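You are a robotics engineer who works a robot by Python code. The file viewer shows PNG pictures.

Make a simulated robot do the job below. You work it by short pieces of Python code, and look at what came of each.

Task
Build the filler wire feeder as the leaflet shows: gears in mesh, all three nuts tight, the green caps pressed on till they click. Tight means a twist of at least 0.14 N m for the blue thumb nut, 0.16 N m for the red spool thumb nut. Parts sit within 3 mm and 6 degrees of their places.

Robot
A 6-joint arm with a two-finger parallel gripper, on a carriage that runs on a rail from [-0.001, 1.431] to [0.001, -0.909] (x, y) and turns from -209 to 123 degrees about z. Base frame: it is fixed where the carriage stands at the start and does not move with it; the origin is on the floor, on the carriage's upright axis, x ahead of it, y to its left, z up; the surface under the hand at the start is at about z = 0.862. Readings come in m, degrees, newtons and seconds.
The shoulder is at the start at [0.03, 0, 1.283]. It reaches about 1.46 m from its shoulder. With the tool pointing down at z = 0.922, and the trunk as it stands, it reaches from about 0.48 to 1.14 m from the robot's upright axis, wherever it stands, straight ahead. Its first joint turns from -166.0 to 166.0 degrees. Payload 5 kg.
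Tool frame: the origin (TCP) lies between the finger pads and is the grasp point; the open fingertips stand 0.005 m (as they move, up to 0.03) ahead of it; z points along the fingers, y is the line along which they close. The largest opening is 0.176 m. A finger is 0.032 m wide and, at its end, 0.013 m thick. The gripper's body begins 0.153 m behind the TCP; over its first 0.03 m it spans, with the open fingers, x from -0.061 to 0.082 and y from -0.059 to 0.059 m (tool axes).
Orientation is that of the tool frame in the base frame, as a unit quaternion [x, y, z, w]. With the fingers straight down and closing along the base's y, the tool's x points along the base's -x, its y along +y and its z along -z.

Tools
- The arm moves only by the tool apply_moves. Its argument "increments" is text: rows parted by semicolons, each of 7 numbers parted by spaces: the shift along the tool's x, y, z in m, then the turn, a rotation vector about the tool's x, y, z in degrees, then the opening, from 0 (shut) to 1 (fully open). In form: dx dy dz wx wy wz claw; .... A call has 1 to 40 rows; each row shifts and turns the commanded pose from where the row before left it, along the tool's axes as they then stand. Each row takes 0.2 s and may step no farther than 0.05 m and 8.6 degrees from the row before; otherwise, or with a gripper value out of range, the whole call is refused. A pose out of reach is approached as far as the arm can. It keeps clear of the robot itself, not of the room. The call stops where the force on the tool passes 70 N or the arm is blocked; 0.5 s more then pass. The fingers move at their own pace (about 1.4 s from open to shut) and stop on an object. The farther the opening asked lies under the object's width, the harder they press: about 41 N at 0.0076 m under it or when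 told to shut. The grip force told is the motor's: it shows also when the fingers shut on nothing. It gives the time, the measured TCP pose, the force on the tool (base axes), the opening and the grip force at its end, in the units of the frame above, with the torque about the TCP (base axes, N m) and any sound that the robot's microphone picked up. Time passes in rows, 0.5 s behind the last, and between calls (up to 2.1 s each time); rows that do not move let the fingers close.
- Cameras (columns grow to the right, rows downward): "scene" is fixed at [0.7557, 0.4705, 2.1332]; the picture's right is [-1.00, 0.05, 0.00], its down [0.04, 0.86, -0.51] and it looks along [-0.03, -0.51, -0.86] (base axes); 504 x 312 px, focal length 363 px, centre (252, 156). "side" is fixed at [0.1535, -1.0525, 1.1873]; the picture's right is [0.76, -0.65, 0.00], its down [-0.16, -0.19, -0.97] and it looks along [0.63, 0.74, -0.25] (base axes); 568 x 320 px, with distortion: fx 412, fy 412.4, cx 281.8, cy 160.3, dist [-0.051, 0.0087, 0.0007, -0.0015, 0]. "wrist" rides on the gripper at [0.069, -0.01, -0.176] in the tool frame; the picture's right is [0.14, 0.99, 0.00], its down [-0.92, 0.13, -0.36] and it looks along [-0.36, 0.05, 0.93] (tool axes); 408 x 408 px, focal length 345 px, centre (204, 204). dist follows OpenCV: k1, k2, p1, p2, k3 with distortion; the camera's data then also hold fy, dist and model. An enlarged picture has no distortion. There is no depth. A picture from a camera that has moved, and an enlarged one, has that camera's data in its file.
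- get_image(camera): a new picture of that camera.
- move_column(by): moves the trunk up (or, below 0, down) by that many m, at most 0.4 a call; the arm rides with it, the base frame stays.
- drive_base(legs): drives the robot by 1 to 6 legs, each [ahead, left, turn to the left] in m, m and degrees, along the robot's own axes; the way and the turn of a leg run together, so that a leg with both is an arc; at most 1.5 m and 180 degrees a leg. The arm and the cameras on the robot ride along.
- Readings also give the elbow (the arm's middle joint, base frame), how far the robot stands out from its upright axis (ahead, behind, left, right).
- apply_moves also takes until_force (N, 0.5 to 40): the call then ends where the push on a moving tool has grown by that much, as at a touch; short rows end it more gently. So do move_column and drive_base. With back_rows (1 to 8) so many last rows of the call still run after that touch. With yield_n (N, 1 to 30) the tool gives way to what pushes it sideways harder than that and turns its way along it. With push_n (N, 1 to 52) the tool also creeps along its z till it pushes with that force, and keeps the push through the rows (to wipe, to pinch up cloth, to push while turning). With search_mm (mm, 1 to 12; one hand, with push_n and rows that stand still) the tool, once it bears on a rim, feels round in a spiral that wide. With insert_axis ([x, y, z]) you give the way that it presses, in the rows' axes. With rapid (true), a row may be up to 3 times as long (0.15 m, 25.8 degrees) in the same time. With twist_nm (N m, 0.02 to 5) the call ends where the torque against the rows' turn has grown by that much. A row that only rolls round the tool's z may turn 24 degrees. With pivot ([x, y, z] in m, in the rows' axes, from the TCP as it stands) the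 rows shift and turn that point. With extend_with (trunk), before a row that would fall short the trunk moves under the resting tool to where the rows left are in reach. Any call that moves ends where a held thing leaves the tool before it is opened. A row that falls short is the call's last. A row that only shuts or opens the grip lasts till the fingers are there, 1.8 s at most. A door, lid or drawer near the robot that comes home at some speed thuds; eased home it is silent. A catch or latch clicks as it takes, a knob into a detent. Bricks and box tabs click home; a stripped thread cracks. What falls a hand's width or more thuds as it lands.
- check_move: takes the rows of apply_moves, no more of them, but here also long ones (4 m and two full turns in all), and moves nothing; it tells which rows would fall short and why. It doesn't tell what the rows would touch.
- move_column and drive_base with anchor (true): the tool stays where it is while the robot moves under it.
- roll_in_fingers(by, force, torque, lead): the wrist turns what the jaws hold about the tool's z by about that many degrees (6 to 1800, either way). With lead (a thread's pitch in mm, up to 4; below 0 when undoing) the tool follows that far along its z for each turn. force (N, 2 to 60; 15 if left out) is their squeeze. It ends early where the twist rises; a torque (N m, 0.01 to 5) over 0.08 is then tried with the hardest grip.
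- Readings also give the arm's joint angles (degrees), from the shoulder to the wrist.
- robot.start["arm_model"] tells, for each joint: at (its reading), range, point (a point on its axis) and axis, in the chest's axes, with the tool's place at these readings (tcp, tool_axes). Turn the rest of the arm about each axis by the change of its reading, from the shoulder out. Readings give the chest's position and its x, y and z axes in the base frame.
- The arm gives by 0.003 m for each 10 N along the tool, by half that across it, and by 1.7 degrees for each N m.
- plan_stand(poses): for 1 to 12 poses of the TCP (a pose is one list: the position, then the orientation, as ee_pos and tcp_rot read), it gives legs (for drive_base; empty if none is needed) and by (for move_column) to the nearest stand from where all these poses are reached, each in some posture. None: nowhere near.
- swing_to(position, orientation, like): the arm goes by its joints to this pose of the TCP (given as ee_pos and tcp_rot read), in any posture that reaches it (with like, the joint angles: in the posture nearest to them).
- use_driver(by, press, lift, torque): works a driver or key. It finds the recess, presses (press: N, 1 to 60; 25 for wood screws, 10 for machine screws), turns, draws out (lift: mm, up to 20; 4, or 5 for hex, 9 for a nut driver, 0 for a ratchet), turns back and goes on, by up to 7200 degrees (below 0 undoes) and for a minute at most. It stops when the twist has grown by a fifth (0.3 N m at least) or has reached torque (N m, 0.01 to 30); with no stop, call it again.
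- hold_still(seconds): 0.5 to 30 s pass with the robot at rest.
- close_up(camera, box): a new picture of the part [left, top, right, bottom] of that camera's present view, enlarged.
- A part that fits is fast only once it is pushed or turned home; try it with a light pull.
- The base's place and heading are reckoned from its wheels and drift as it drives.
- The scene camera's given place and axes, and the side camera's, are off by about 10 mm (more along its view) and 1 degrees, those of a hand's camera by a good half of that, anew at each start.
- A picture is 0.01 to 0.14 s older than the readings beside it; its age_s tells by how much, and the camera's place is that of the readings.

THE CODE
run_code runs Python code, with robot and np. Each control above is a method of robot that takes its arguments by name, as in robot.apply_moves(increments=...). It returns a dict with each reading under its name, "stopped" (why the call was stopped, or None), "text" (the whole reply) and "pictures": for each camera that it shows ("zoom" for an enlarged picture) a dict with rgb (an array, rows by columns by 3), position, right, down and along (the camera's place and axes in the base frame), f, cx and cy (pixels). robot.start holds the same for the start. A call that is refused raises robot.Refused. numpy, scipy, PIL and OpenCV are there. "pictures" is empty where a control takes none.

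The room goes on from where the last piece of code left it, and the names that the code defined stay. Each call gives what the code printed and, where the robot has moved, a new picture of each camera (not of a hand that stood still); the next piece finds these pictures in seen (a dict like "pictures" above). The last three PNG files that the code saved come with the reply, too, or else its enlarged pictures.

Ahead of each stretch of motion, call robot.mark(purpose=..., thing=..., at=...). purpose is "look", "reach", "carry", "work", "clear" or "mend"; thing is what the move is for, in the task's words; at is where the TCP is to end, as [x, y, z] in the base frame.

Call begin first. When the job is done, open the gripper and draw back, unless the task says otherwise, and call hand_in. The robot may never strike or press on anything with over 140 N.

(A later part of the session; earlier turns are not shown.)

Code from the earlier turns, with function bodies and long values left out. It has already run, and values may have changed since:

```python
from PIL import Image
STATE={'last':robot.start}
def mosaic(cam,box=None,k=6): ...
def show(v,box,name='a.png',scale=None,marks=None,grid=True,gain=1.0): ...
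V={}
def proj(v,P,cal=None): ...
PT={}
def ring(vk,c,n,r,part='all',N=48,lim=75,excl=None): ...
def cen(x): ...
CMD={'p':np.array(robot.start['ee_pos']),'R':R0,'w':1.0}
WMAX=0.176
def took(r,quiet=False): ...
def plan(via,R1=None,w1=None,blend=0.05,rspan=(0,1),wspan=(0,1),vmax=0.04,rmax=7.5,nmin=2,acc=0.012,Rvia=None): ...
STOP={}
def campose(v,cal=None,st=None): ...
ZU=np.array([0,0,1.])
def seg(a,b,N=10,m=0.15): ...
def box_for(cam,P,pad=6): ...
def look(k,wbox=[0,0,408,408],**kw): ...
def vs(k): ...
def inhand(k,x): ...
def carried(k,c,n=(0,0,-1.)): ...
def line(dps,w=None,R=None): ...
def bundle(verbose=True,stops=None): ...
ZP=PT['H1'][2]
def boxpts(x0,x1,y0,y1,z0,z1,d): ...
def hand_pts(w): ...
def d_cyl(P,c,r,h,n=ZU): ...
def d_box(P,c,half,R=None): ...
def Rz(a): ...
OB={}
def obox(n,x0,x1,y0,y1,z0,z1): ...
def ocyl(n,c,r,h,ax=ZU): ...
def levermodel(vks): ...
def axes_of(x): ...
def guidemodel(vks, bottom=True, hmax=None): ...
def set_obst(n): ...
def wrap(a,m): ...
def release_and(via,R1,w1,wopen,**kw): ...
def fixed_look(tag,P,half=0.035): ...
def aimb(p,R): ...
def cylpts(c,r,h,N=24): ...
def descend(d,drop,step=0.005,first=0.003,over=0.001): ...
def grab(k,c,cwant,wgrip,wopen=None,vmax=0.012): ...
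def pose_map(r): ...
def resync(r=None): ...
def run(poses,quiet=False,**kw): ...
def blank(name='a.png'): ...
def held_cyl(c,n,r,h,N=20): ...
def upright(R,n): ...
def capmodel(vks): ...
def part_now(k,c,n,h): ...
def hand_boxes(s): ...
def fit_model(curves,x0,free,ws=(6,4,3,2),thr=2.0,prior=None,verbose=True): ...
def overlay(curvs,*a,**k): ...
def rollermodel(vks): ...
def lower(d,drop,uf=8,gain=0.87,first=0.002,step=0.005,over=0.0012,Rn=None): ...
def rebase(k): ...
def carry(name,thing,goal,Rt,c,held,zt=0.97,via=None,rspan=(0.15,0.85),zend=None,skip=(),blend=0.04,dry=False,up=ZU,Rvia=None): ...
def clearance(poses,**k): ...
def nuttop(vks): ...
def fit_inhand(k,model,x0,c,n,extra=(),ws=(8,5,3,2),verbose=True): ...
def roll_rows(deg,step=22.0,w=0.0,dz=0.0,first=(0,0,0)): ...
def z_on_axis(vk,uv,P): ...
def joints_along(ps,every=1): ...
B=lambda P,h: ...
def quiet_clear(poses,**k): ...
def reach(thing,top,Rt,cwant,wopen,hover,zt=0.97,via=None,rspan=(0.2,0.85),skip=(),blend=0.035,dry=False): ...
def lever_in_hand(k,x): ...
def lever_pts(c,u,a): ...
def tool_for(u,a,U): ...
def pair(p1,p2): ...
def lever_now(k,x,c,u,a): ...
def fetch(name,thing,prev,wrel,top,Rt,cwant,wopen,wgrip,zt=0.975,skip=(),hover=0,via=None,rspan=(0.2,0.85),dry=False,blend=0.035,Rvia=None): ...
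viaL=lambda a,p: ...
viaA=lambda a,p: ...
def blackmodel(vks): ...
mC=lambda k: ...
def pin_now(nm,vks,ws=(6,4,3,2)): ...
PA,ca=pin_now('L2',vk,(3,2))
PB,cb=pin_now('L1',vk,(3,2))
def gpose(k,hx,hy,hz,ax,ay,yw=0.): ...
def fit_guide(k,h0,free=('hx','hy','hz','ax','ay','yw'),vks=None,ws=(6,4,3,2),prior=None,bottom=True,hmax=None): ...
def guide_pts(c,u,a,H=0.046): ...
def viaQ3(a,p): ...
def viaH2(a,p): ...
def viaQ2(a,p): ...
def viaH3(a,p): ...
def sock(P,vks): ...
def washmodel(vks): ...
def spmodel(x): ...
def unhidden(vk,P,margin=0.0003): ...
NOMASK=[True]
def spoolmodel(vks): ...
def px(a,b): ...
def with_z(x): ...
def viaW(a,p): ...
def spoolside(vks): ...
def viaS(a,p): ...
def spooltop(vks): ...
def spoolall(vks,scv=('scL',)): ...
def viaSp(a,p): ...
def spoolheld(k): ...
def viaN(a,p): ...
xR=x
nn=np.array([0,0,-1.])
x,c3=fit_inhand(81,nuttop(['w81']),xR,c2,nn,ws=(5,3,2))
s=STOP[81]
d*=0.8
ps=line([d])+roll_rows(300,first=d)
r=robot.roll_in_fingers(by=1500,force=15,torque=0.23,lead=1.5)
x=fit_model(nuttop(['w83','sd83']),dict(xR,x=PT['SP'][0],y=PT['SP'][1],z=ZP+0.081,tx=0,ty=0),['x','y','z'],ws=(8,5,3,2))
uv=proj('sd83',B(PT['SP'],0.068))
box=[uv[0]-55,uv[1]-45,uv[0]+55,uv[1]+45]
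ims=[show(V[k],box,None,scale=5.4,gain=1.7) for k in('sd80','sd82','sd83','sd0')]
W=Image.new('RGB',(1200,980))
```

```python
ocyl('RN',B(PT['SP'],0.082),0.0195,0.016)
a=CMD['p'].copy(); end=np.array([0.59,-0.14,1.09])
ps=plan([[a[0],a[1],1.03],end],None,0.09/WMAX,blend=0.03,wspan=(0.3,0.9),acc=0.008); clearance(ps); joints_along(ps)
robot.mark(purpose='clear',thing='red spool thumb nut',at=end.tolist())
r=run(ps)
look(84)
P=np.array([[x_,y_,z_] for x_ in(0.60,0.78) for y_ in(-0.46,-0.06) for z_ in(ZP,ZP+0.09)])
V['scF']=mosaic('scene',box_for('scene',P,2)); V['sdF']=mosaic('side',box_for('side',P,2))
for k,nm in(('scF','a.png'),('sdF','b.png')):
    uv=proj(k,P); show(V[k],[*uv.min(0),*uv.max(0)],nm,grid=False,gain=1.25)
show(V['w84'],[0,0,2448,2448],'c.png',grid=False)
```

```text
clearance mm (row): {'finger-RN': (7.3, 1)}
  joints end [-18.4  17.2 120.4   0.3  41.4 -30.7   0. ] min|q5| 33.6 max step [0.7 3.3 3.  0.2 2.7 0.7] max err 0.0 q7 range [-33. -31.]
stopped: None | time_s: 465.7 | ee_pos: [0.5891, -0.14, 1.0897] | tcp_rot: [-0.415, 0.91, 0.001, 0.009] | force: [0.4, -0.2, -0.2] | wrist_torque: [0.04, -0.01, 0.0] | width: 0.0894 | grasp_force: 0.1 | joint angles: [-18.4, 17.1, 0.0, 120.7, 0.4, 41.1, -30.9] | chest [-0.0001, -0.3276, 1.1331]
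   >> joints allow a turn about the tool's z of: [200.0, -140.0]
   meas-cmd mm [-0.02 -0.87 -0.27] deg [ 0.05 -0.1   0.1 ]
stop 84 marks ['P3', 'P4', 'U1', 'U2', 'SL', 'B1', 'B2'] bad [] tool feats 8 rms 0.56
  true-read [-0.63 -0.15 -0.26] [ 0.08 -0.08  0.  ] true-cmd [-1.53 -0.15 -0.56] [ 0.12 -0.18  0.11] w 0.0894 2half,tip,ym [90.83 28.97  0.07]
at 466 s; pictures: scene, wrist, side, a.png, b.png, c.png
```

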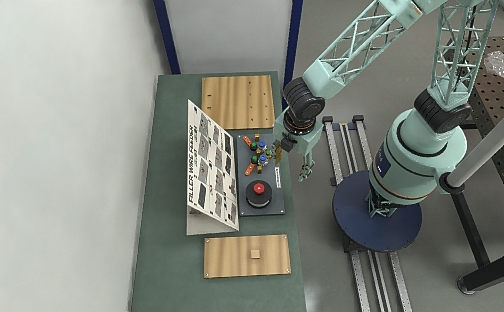

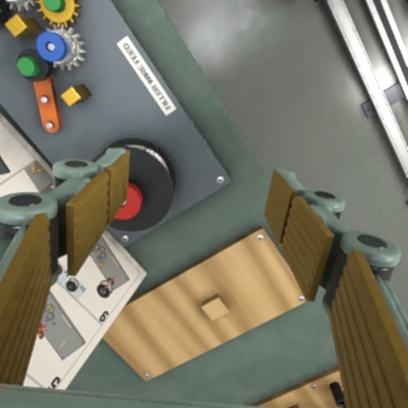

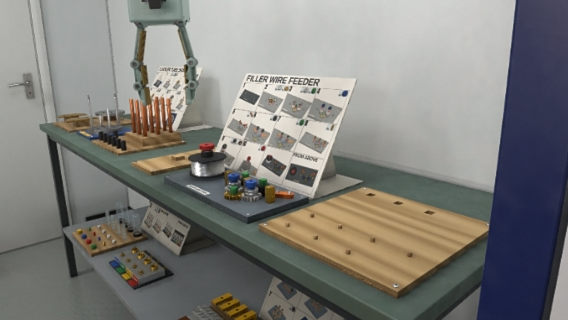

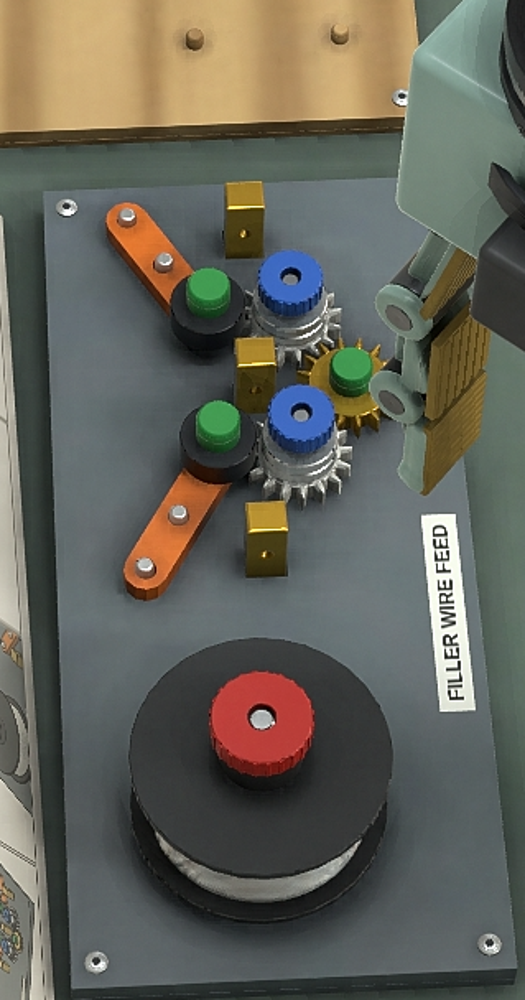

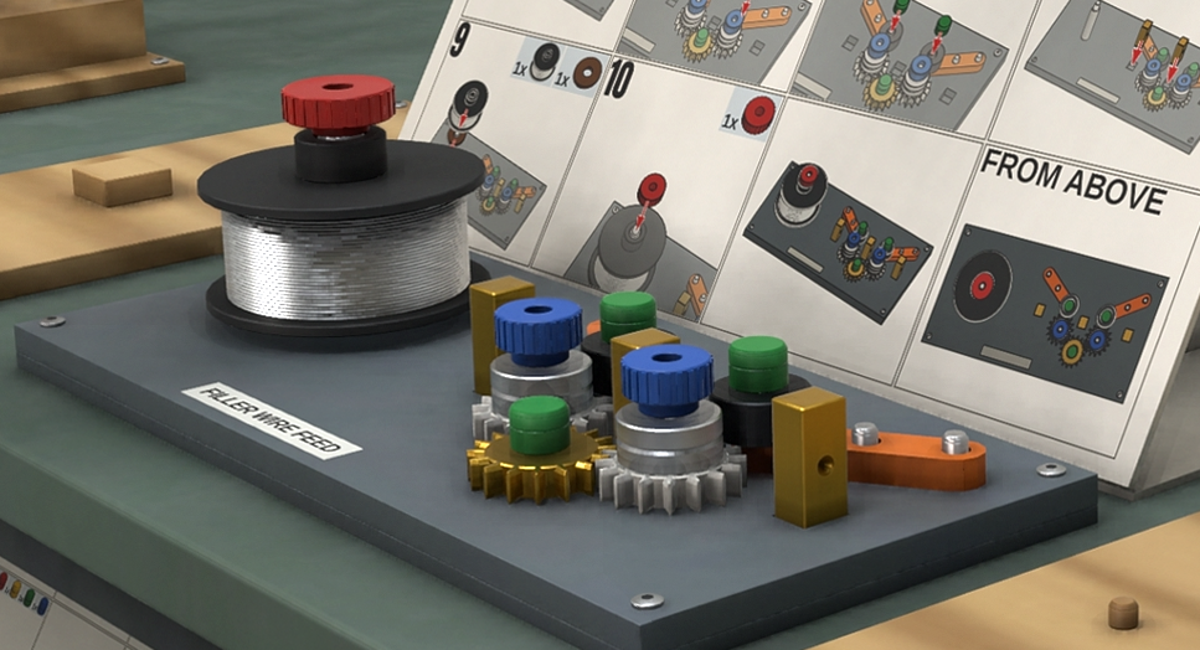

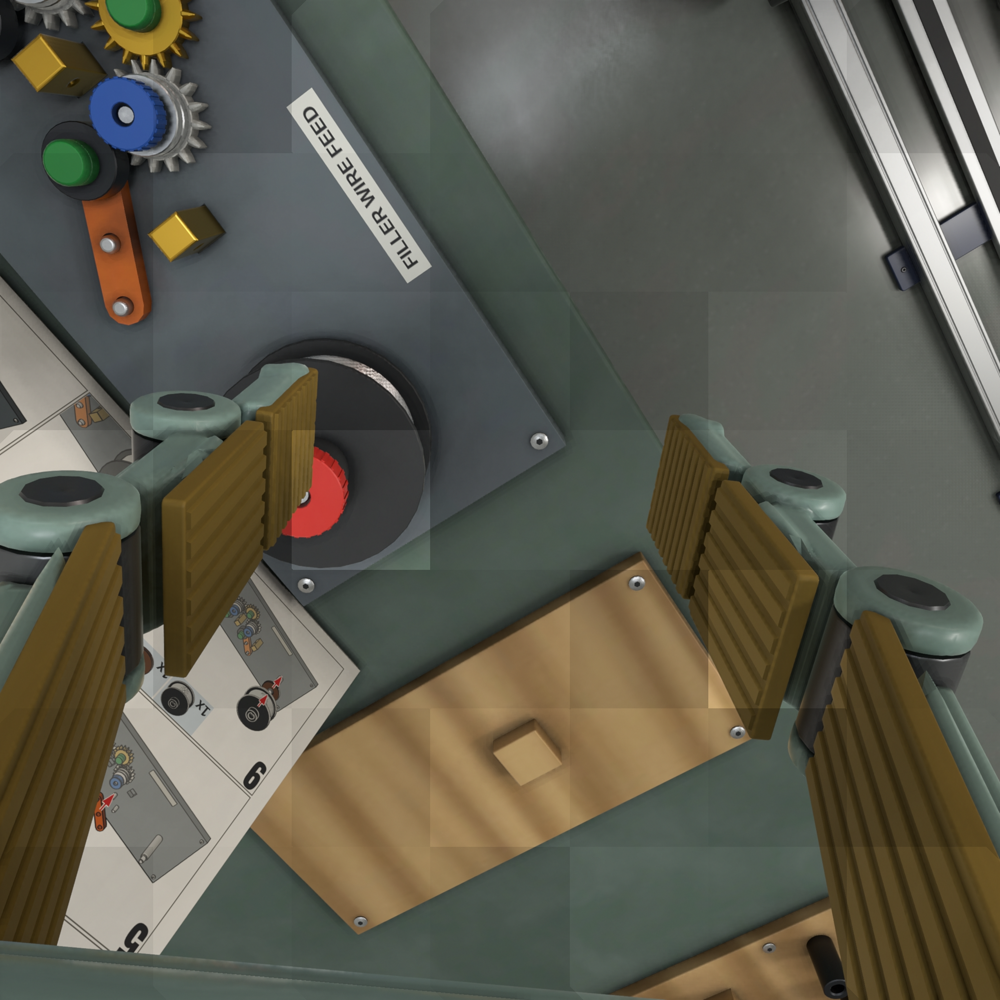

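```python
NOMASK[0]=True; cur=[]
def topm(vks):
    def f(x):
        c=cen(x); u,w,a=axes_of(x); out=[]
        for vk in vks:
            p,_=campose(V[vk]); d=p-c
            for s in(1,-1):
                if s*d@u<x['a']: out.append((vk,)+seg(c+s*u*x['a']-w*x['b'],c+s*u*x['a']+w*x['b'],10))
                if s*d@w<x['b']: out.append((vk,)+seg(c+s*w*x['b']-u*x['a'],c+s*w*x['b']+u*x['a'],10))
        return out
    return f
for h,vks in(('H1',['scF','sdF']),('H2',['scF','sdF','w84']),('H3',['scF','sdF','w84'])):
    xg=fit_model(topm(vks),dict(x=PT[h][0],y=PT[h][1],z=ZP+0.036,yaw=0.003,a=.008,b=.007,tx=0,ty=0),['x','y','z','yaw'],ws=(4,3,2),verbose=False)
    print(h,np.round((cen(xg)-B(PT[h],0))*1000,1),round(np.degrees(xg['yaw']),1)); cur+=topm(vks)(xg)
def farm(vks): return lambda x:[ring(vk,cen(x),ZU,x['r'],'far',lim=85) for vk in vks]
for nm,P0,h,r_,vks in(('capA',PA,.037,.0083,['scF','sdF']),('capB',PB,.037,.0083,['scF','sdF']),('idler cap',OB['C3'][1],.0235,.0083,['scF','sdF']),('nutR',PT['SR'],.0405,.0125,['scF','sdF']),('nutL',PT['SL'],.0405,.0125,['scF','sdF']),('spool flange',PT['SP'],.0497,.05,['scF','sdF'])):
    xg=fit_model(farm(vks),dict(x=P0[0],y=P0[1],z=ZP+h,r=r_),['x','y','z'],ws=(4,3,2),verbose=False); print(nm,np.round((cen(xg)-B(P0,0))*1000,1)); cur+=farm(vks)(xg)
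overlay([c_ for c_ in cur if c_[0]!='w84'],size=600); NOMASK[0]=False
W=Image.new('RGB',(1140,640))
for i,cam in enumerate(('scene','side')):
    W.paste(Image.fromarray(robot.start['pictures'][cam]['rgb']),(0,i*320)); W.paste(Image.fromarray(seen[cam]['rgb']),(570,i*320))
W.save('b.png')
```

```text
H1 [-0.2 -0.3 35.9] 0.5
H2 [-0.2  0.2 35.9] 0.8
H3 [ 0.   0.3 36. ] 1.7
capA [-0.2 -0.  37.6]
capB [-0.4  0.6 37.7]
idler cap [-0.2  0.3 23.8]
nutR [-0.3 -0.3 41.3]
nutL [-0.4 -0.4 41.4]
spool flange [-0.1  0.1 50.8]
at 466 s; pictures: a.png, b.png
```

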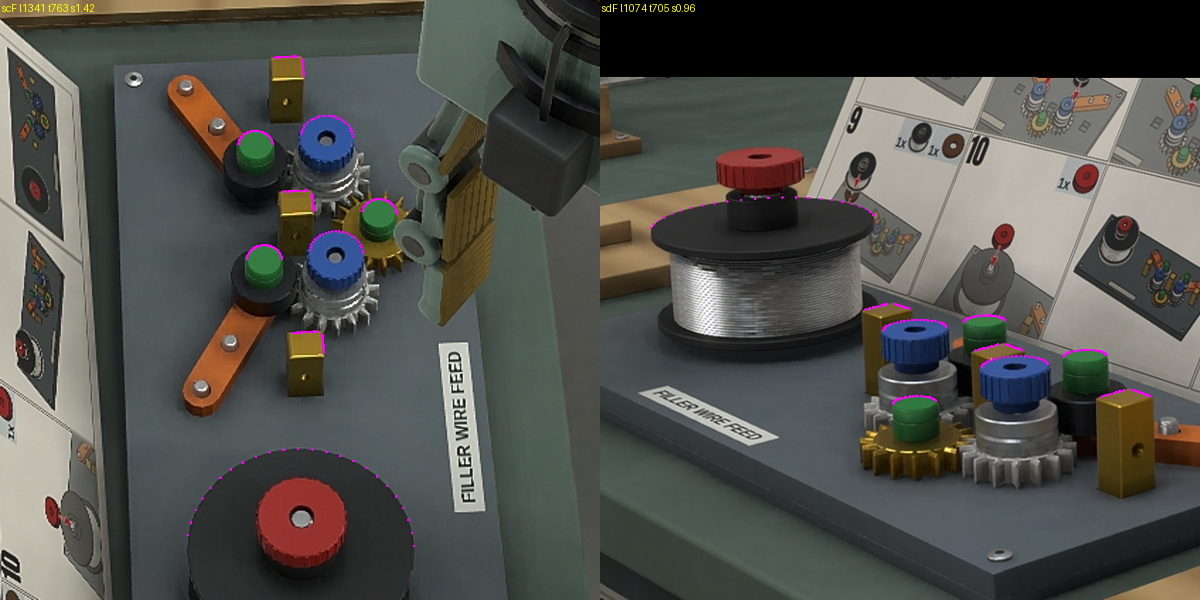

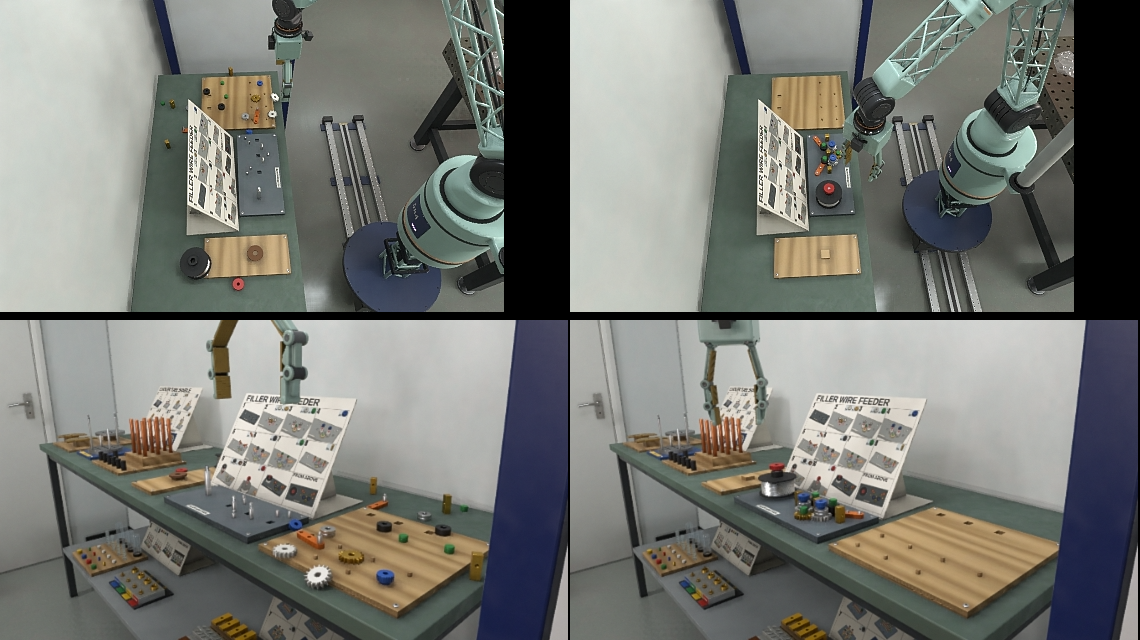

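Request:
hand_in()

```text
Handed in.
```

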